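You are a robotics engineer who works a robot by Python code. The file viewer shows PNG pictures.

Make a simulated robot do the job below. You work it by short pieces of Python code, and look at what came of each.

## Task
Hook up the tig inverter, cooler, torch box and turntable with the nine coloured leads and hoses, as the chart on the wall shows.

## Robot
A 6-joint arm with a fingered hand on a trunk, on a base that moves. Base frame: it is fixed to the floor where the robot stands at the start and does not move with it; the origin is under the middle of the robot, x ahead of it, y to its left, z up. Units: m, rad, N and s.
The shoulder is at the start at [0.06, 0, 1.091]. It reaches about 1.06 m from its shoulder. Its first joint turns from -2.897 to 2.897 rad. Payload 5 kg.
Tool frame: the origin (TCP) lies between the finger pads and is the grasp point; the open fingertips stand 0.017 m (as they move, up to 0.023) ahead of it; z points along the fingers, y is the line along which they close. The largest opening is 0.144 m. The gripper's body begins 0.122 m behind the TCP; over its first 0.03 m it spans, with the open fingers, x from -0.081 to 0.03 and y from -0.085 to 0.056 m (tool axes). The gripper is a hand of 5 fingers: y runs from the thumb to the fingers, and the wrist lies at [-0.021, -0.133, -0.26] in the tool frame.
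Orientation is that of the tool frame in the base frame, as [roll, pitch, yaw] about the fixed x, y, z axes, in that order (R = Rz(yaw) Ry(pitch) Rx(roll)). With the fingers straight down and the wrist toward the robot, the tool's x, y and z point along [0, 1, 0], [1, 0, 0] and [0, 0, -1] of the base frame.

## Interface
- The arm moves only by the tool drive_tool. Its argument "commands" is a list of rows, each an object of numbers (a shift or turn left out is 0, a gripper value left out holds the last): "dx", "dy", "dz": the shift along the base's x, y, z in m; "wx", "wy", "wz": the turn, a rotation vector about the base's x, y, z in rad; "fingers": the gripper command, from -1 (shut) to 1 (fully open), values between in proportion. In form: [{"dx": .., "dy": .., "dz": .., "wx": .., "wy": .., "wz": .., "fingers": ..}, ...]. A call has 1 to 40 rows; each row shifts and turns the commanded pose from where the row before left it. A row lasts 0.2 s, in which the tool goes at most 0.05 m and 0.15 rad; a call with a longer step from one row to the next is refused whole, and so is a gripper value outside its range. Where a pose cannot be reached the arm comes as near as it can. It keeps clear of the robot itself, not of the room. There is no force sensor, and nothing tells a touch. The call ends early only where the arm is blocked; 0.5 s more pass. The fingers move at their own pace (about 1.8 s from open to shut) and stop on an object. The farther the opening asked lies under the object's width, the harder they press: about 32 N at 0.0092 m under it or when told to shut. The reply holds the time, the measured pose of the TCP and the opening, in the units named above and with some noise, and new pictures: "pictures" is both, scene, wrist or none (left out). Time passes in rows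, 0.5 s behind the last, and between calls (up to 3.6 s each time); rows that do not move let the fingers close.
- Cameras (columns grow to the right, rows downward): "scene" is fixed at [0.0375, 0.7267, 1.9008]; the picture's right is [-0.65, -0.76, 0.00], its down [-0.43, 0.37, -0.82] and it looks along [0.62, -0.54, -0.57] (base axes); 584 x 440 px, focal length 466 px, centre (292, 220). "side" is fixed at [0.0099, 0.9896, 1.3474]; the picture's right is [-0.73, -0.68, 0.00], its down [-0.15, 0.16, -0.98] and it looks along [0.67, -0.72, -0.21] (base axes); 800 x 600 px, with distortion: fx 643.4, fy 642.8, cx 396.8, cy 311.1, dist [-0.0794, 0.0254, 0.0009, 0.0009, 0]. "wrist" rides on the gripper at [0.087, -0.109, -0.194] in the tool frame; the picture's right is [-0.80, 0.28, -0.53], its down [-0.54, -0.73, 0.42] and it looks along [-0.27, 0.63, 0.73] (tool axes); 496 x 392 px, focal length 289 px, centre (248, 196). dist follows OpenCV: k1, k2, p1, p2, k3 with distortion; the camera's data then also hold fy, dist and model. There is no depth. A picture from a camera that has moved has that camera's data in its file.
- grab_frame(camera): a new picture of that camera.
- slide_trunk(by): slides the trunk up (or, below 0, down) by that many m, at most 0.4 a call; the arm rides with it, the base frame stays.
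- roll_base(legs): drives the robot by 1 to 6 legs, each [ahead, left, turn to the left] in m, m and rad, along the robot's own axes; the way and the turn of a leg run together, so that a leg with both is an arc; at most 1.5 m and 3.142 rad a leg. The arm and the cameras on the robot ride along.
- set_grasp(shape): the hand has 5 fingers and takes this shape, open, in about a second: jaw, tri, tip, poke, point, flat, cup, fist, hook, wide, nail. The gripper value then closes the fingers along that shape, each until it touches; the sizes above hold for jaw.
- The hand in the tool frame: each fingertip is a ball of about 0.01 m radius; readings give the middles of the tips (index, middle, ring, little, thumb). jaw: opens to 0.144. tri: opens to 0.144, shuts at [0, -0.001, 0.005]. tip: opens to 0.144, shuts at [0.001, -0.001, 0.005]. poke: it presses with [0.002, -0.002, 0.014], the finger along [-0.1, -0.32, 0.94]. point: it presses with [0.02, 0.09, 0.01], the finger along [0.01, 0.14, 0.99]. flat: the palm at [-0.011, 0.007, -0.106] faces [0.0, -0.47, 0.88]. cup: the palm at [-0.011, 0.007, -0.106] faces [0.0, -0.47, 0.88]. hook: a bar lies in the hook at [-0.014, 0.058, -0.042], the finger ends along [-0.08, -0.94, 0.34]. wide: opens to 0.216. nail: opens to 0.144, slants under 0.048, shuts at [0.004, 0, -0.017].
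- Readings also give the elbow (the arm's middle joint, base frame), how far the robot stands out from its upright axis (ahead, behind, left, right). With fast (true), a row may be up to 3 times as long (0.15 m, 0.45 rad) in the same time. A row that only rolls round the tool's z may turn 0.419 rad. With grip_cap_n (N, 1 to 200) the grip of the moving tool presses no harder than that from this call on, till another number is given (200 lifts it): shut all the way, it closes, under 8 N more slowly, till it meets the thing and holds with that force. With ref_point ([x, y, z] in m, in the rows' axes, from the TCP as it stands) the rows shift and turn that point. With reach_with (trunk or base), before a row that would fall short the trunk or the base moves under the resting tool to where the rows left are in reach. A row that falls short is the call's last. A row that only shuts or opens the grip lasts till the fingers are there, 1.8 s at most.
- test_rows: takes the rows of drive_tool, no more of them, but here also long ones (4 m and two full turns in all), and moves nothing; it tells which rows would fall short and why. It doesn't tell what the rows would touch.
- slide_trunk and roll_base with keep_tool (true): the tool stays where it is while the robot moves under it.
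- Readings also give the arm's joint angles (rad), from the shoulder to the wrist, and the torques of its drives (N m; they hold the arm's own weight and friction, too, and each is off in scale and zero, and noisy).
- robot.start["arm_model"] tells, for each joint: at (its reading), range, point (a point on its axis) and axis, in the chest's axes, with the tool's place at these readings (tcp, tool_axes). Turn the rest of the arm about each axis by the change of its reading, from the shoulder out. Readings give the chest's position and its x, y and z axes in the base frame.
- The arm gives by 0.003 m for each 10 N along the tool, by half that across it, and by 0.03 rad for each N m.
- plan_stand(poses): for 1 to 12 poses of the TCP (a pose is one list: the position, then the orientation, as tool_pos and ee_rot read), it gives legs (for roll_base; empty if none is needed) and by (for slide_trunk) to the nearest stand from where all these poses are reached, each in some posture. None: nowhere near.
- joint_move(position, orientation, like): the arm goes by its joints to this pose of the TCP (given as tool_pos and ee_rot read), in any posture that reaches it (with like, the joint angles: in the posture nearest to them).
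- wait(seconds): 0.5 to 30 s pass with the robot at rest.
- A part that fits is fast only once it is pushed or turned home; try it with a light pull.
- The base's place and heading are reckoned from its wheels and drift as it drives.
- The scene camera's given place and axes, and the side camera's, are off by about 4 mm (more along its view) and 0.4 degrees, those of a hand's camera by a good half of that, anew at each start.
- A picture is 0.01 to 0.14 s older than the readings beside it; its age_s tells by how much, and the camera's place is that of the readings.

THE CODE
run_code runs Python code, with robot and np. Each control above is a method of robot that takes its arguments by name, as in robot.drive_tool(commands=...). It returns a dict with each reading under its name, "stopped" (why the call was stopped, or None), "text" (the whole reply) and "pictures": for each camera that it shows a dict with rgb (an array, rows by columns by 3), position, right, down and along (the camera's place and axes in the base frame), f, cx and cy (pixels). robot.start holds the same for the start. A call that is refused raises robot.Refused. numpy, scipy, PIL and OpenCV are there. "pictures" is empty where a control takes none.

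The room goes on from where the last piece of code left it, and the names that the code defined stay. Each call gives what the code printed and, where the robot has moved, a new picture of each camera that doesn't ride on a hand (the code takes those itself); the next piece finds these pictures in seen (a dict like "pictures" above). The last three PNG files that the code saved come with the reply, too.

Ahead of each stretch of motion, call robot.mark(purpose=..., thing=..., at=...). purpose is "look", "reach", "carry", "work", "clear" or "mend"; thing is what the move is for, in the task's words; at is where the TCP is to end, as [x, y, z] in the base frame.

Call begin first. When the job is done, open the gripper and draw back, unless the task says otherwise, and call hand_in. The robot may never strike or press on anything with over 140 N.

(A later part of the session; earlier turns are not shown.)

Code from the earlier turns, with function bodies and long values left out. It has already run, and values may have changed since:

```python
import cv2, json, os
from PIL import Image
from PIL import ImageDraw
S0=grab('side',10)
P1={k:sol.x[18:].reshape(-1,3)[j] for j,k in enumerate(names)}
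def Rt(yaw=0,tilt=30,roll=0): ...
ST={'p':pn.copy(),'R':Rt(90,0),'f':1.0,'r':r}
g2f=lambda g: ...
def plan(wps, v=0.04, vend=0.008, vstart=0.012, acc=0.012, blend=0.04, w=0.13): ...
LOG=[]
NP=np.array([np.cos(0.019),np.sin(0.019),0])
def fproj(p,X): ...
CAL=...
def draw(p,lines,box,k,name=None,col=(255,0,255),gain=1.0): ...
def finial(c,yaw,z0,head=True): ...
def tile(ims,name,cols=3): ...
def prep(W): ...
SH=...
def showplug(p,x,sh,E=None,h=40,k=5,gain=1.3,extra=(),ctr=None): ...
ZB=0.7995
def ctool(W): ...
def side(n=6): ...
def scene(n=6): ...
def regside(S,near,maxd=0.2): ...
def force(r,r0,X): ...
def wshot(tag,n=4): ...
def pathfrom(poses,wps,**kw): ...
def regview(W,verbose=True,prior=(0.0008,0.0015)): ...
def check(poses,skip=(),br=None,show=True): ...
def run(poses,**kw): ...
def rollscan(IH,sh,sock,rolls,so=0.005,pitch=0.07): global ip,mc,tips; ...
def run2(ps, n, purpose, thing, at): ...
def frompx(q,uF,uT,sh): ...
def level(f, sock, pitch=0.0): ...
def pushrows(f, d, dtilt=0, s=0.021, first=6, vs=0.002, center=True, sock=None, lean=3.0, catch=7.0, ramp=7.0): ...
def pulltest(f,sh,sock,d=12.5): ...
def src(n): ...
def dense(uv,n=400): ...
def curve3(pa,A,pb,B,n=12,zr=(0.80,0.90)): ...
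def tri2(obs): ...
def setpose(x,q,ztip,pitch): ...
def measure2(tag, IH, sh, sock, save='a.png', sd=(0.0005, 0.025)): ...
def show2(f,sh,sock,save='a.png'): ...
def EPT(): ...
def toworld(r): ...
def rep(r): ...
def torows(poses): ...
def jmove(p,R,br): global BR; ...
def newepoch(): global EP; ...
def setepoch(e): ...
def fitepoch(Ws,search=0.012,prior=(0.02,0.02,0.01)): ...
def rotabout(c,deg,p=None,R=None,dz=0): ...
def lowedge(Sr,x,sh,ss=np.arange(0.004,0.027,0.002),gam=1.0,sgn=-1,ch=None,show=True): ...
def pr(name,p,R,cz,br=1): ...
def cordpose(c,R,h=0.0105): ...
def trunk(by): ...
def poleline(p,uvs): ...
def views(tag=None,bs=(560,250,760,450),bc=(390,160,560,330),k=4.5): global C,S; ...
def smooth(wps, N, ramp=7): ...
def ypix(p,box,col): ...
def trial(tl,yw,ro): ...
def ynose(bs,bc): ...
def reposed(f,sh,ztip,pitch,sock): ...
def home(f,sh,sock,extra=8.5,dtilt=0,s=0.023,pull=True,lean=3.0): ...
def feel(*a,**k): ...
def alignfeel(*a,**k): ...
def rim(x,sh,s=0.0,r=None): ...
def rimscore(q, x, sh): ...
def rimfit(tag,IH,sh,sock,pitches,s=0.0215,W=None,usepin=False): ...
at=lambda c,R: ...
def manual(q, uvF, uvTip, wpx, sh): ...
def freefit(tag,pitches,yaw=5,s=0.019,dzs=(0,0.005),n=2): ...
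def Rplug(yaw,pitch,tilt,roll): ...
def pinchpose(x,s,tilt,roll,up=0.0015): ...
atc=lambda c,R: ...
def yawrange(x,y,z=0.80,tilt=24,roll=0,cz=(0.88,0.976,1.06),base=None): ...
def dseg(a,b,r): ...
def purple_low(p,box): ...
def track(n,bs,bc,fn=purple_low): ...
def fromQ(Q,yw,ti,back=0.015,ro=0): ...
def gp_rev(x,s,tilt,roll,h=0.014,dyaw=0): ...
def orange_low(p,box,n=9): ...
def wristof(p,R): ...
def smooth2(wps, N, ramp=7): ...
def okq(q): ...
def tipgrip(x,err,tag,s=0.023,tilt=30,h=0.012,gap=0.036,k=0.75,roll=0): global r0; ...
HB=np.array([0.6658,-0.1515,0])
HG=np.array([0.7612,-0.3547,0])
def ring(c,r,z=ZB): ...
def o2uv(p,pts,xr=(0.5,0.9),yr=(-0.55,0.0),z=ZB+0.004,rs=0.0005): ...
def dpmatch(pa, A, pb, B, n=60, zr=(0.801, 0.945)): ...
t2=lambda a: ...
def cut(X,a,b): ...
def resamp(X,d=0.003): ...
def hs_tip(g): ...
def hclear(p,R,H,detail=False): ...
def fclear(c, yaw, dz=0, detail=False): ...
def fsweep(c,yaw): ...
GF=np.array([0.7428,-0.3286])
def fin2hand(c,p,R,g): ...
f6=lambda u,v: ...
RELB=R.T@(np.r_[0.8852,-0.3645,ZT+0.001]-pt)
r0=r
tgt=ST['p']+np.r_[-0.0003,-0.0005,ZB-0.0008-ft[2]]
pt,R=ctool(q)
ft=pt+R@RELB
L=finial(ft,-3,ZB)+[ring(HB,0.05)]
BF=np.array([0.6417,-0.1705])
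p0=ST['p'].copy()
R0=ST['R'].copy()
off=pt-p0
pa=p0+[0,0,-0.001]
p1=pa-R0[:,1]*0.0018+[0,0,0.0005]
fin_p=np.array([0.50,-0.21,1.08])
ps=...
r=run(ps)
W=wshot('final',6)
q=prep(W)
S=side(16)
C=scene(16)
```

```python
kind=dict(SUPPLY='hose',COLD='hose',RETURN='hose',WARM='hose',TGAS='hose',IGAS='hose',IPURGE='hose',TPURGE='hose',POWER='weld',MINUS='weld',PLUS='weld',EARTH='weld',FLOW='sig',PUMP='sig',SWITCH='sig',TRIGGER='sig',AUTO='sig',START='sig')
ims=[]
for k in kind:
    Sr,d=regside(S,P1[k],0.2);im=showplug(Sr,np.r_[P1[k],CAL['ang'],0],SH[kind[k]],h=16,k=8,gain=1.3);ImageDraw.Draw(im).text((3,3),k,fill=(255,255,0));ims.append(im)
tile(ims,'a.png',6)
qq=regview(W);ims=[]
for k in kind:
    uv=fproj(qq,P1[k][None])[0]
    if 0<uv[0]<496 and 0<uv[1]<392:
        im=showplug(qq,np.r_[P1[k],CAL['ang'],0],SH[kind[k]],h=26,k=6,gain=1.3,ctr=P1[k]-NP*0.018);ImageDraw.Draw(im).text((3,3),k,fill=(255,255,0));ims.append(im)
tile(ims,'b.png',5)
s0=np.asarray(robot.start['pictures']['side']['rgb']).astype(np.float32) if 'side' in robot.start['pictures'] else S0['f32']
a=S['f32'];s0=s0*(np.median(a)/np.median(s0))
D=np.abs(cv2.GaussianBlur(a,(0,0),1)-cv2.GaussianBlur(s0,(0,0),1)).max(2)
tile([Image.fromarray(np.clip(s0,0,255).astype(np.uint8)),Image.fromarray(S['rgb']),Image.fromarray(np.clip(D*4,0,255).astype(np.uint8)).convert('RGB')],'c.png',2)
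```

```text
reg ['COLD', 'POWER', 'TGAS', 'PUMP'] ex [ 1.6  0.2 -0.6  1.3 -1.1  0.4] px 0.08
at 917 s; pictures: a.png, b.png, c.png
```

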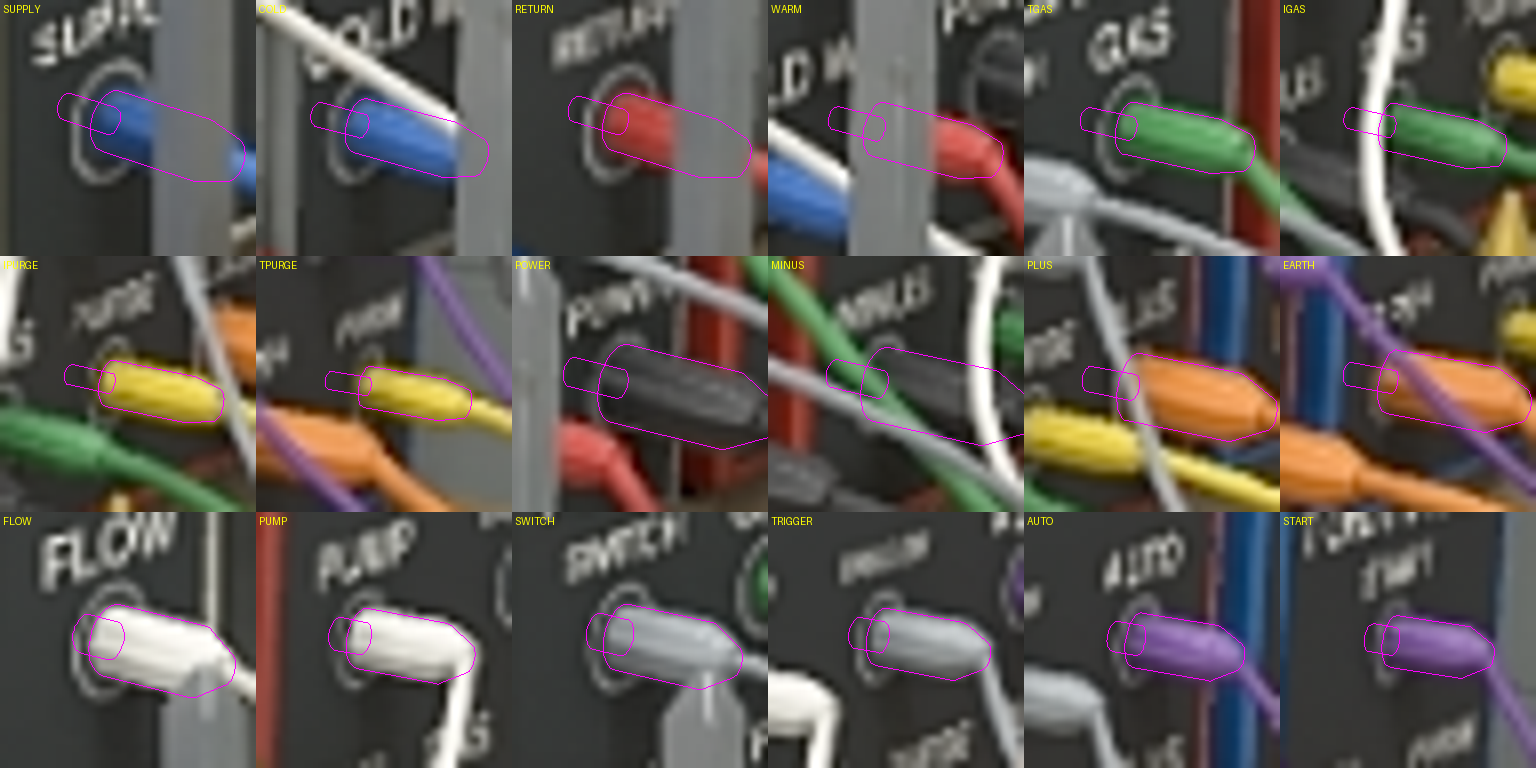

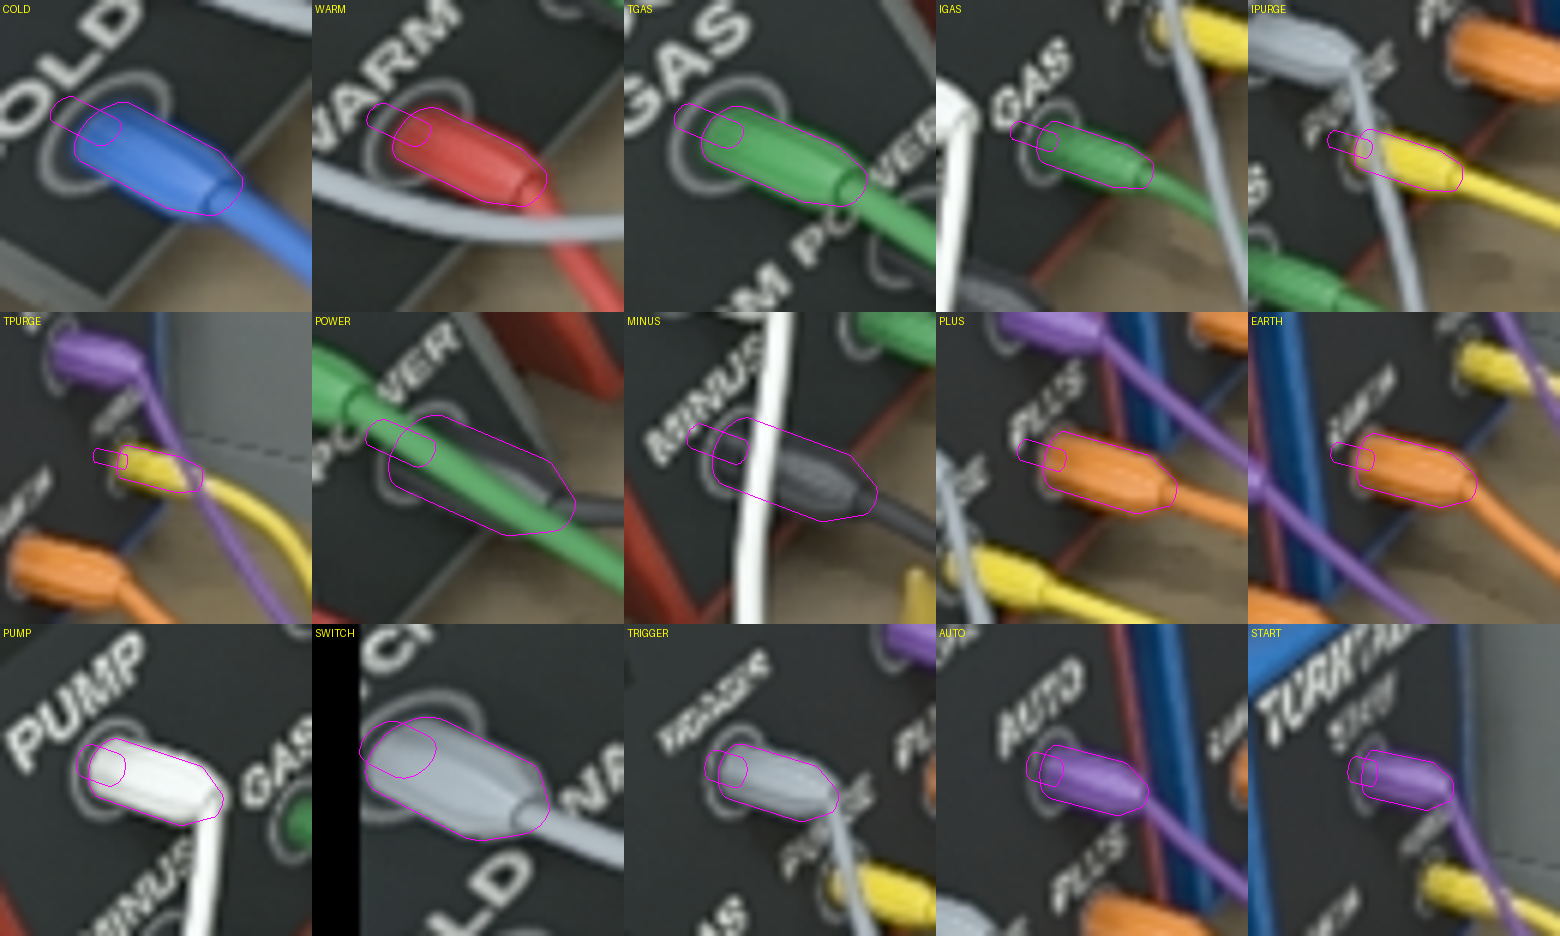

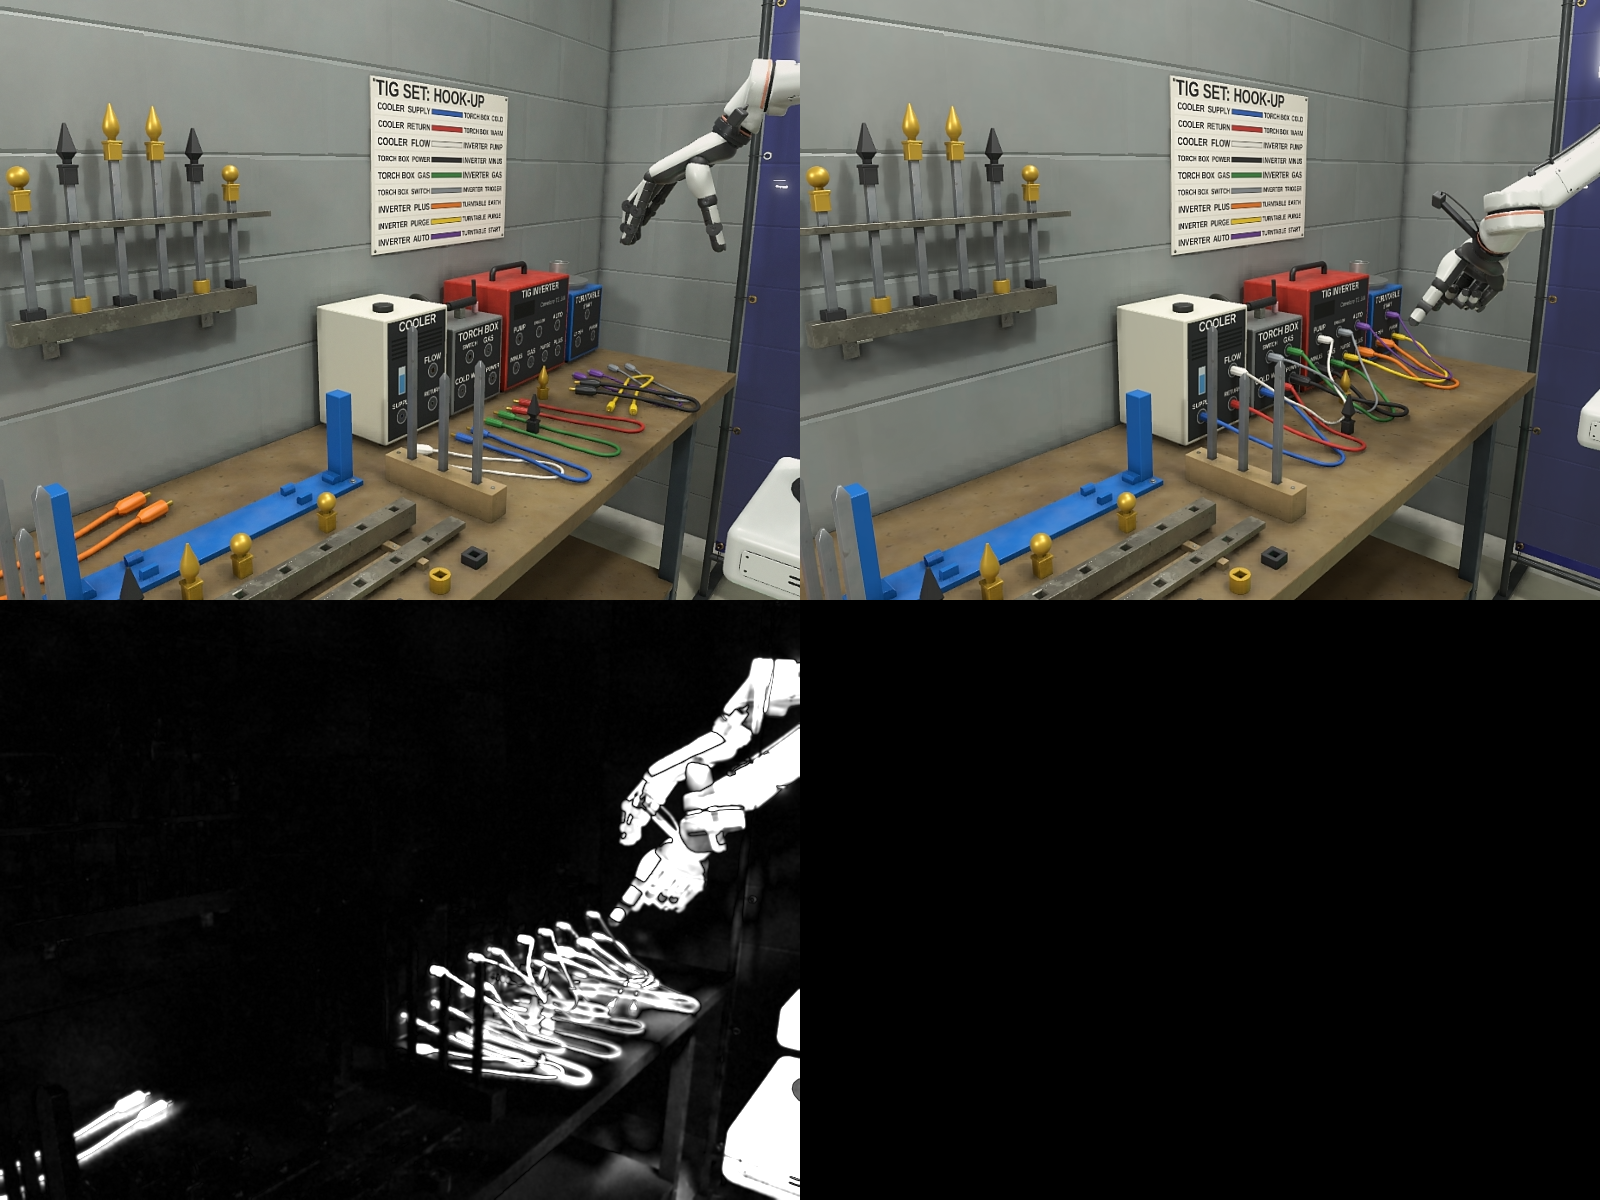

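```python
qd=regview(LOG[[x.get('tag') for x in LOG].index('hover_blk2')],False)
def crop(v,c,yaw,h=22,k=12):
    uv=fproj(v,np.r_[c[:2],ZB+0.035][None])[0].astype(int);return draw(v,finial(c,yaw,ZB),(uv[0]-h,uv[1]-h,uv[0]+h,uv[1]+h),k,gain=1.7)
S0_=dict(S);S0_['f32']=s0
tile([crop(qd,GF,-39),crop(qq,GF,-39),crop(qq,BF,-3),crop(S0_,HG,-31),crop(S0_,HB,0),crop(S,BF,-3)],'a.png',3)
print('shift gold',np.linalg.norm(GF-HG[:2]).round(4),'black',np.linalg.norm(BF-HB[:2]).round(4))
c0=np.asarray(robot.start['pictures']['scene']['rgb']).astype(np.float32);a=C['f32'];c0*=np.median(a)/np.median(c0)
D=np.abs(cv2.GaussianBlur(a,(0,0),1)-cv2.GaussianBlur(c0,(0,0),1)).max(2)
tile([Image.fromarray(C['rgb']),Image.fromarray(np.clip(D*4,0,255).astype(np.uint8)).convert('RGB')],'b.png',2)
```

```text
shift gold 0.0319 black 0.0307
at 917 s; pictures: a.png, b.png
```

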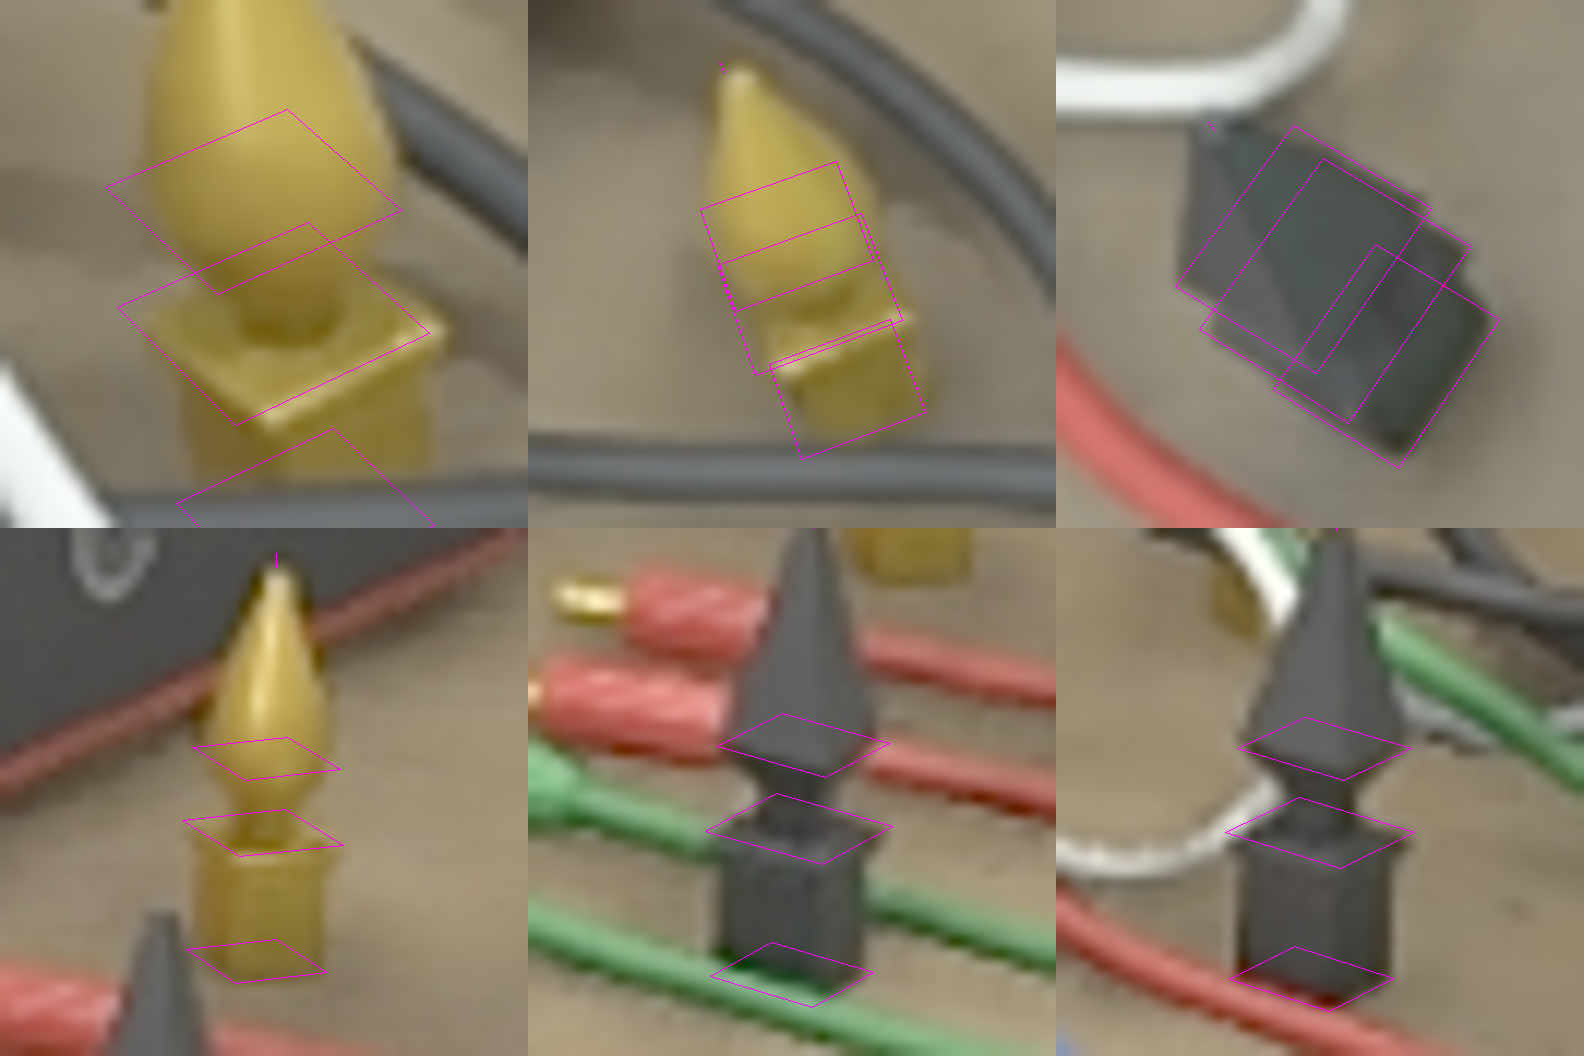

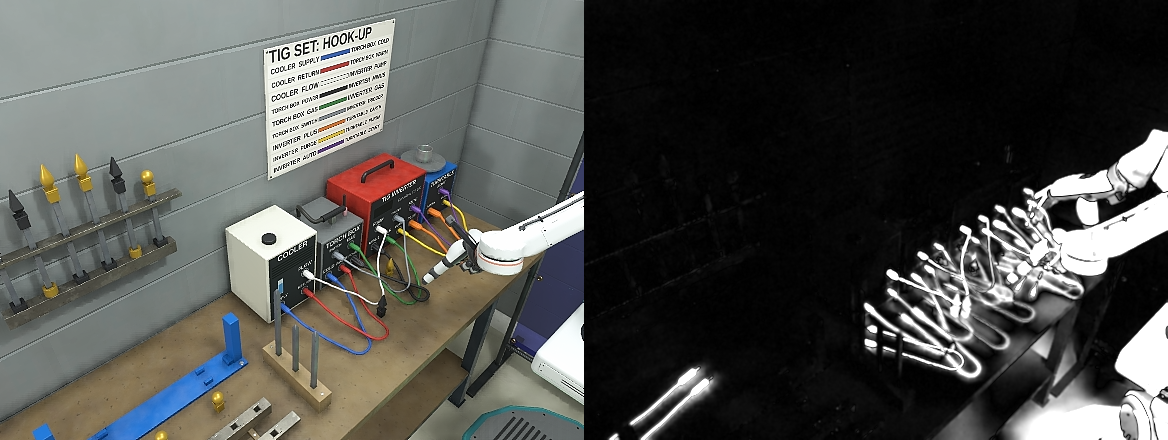

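Request:
hand_in()

```text
Handed in.
```

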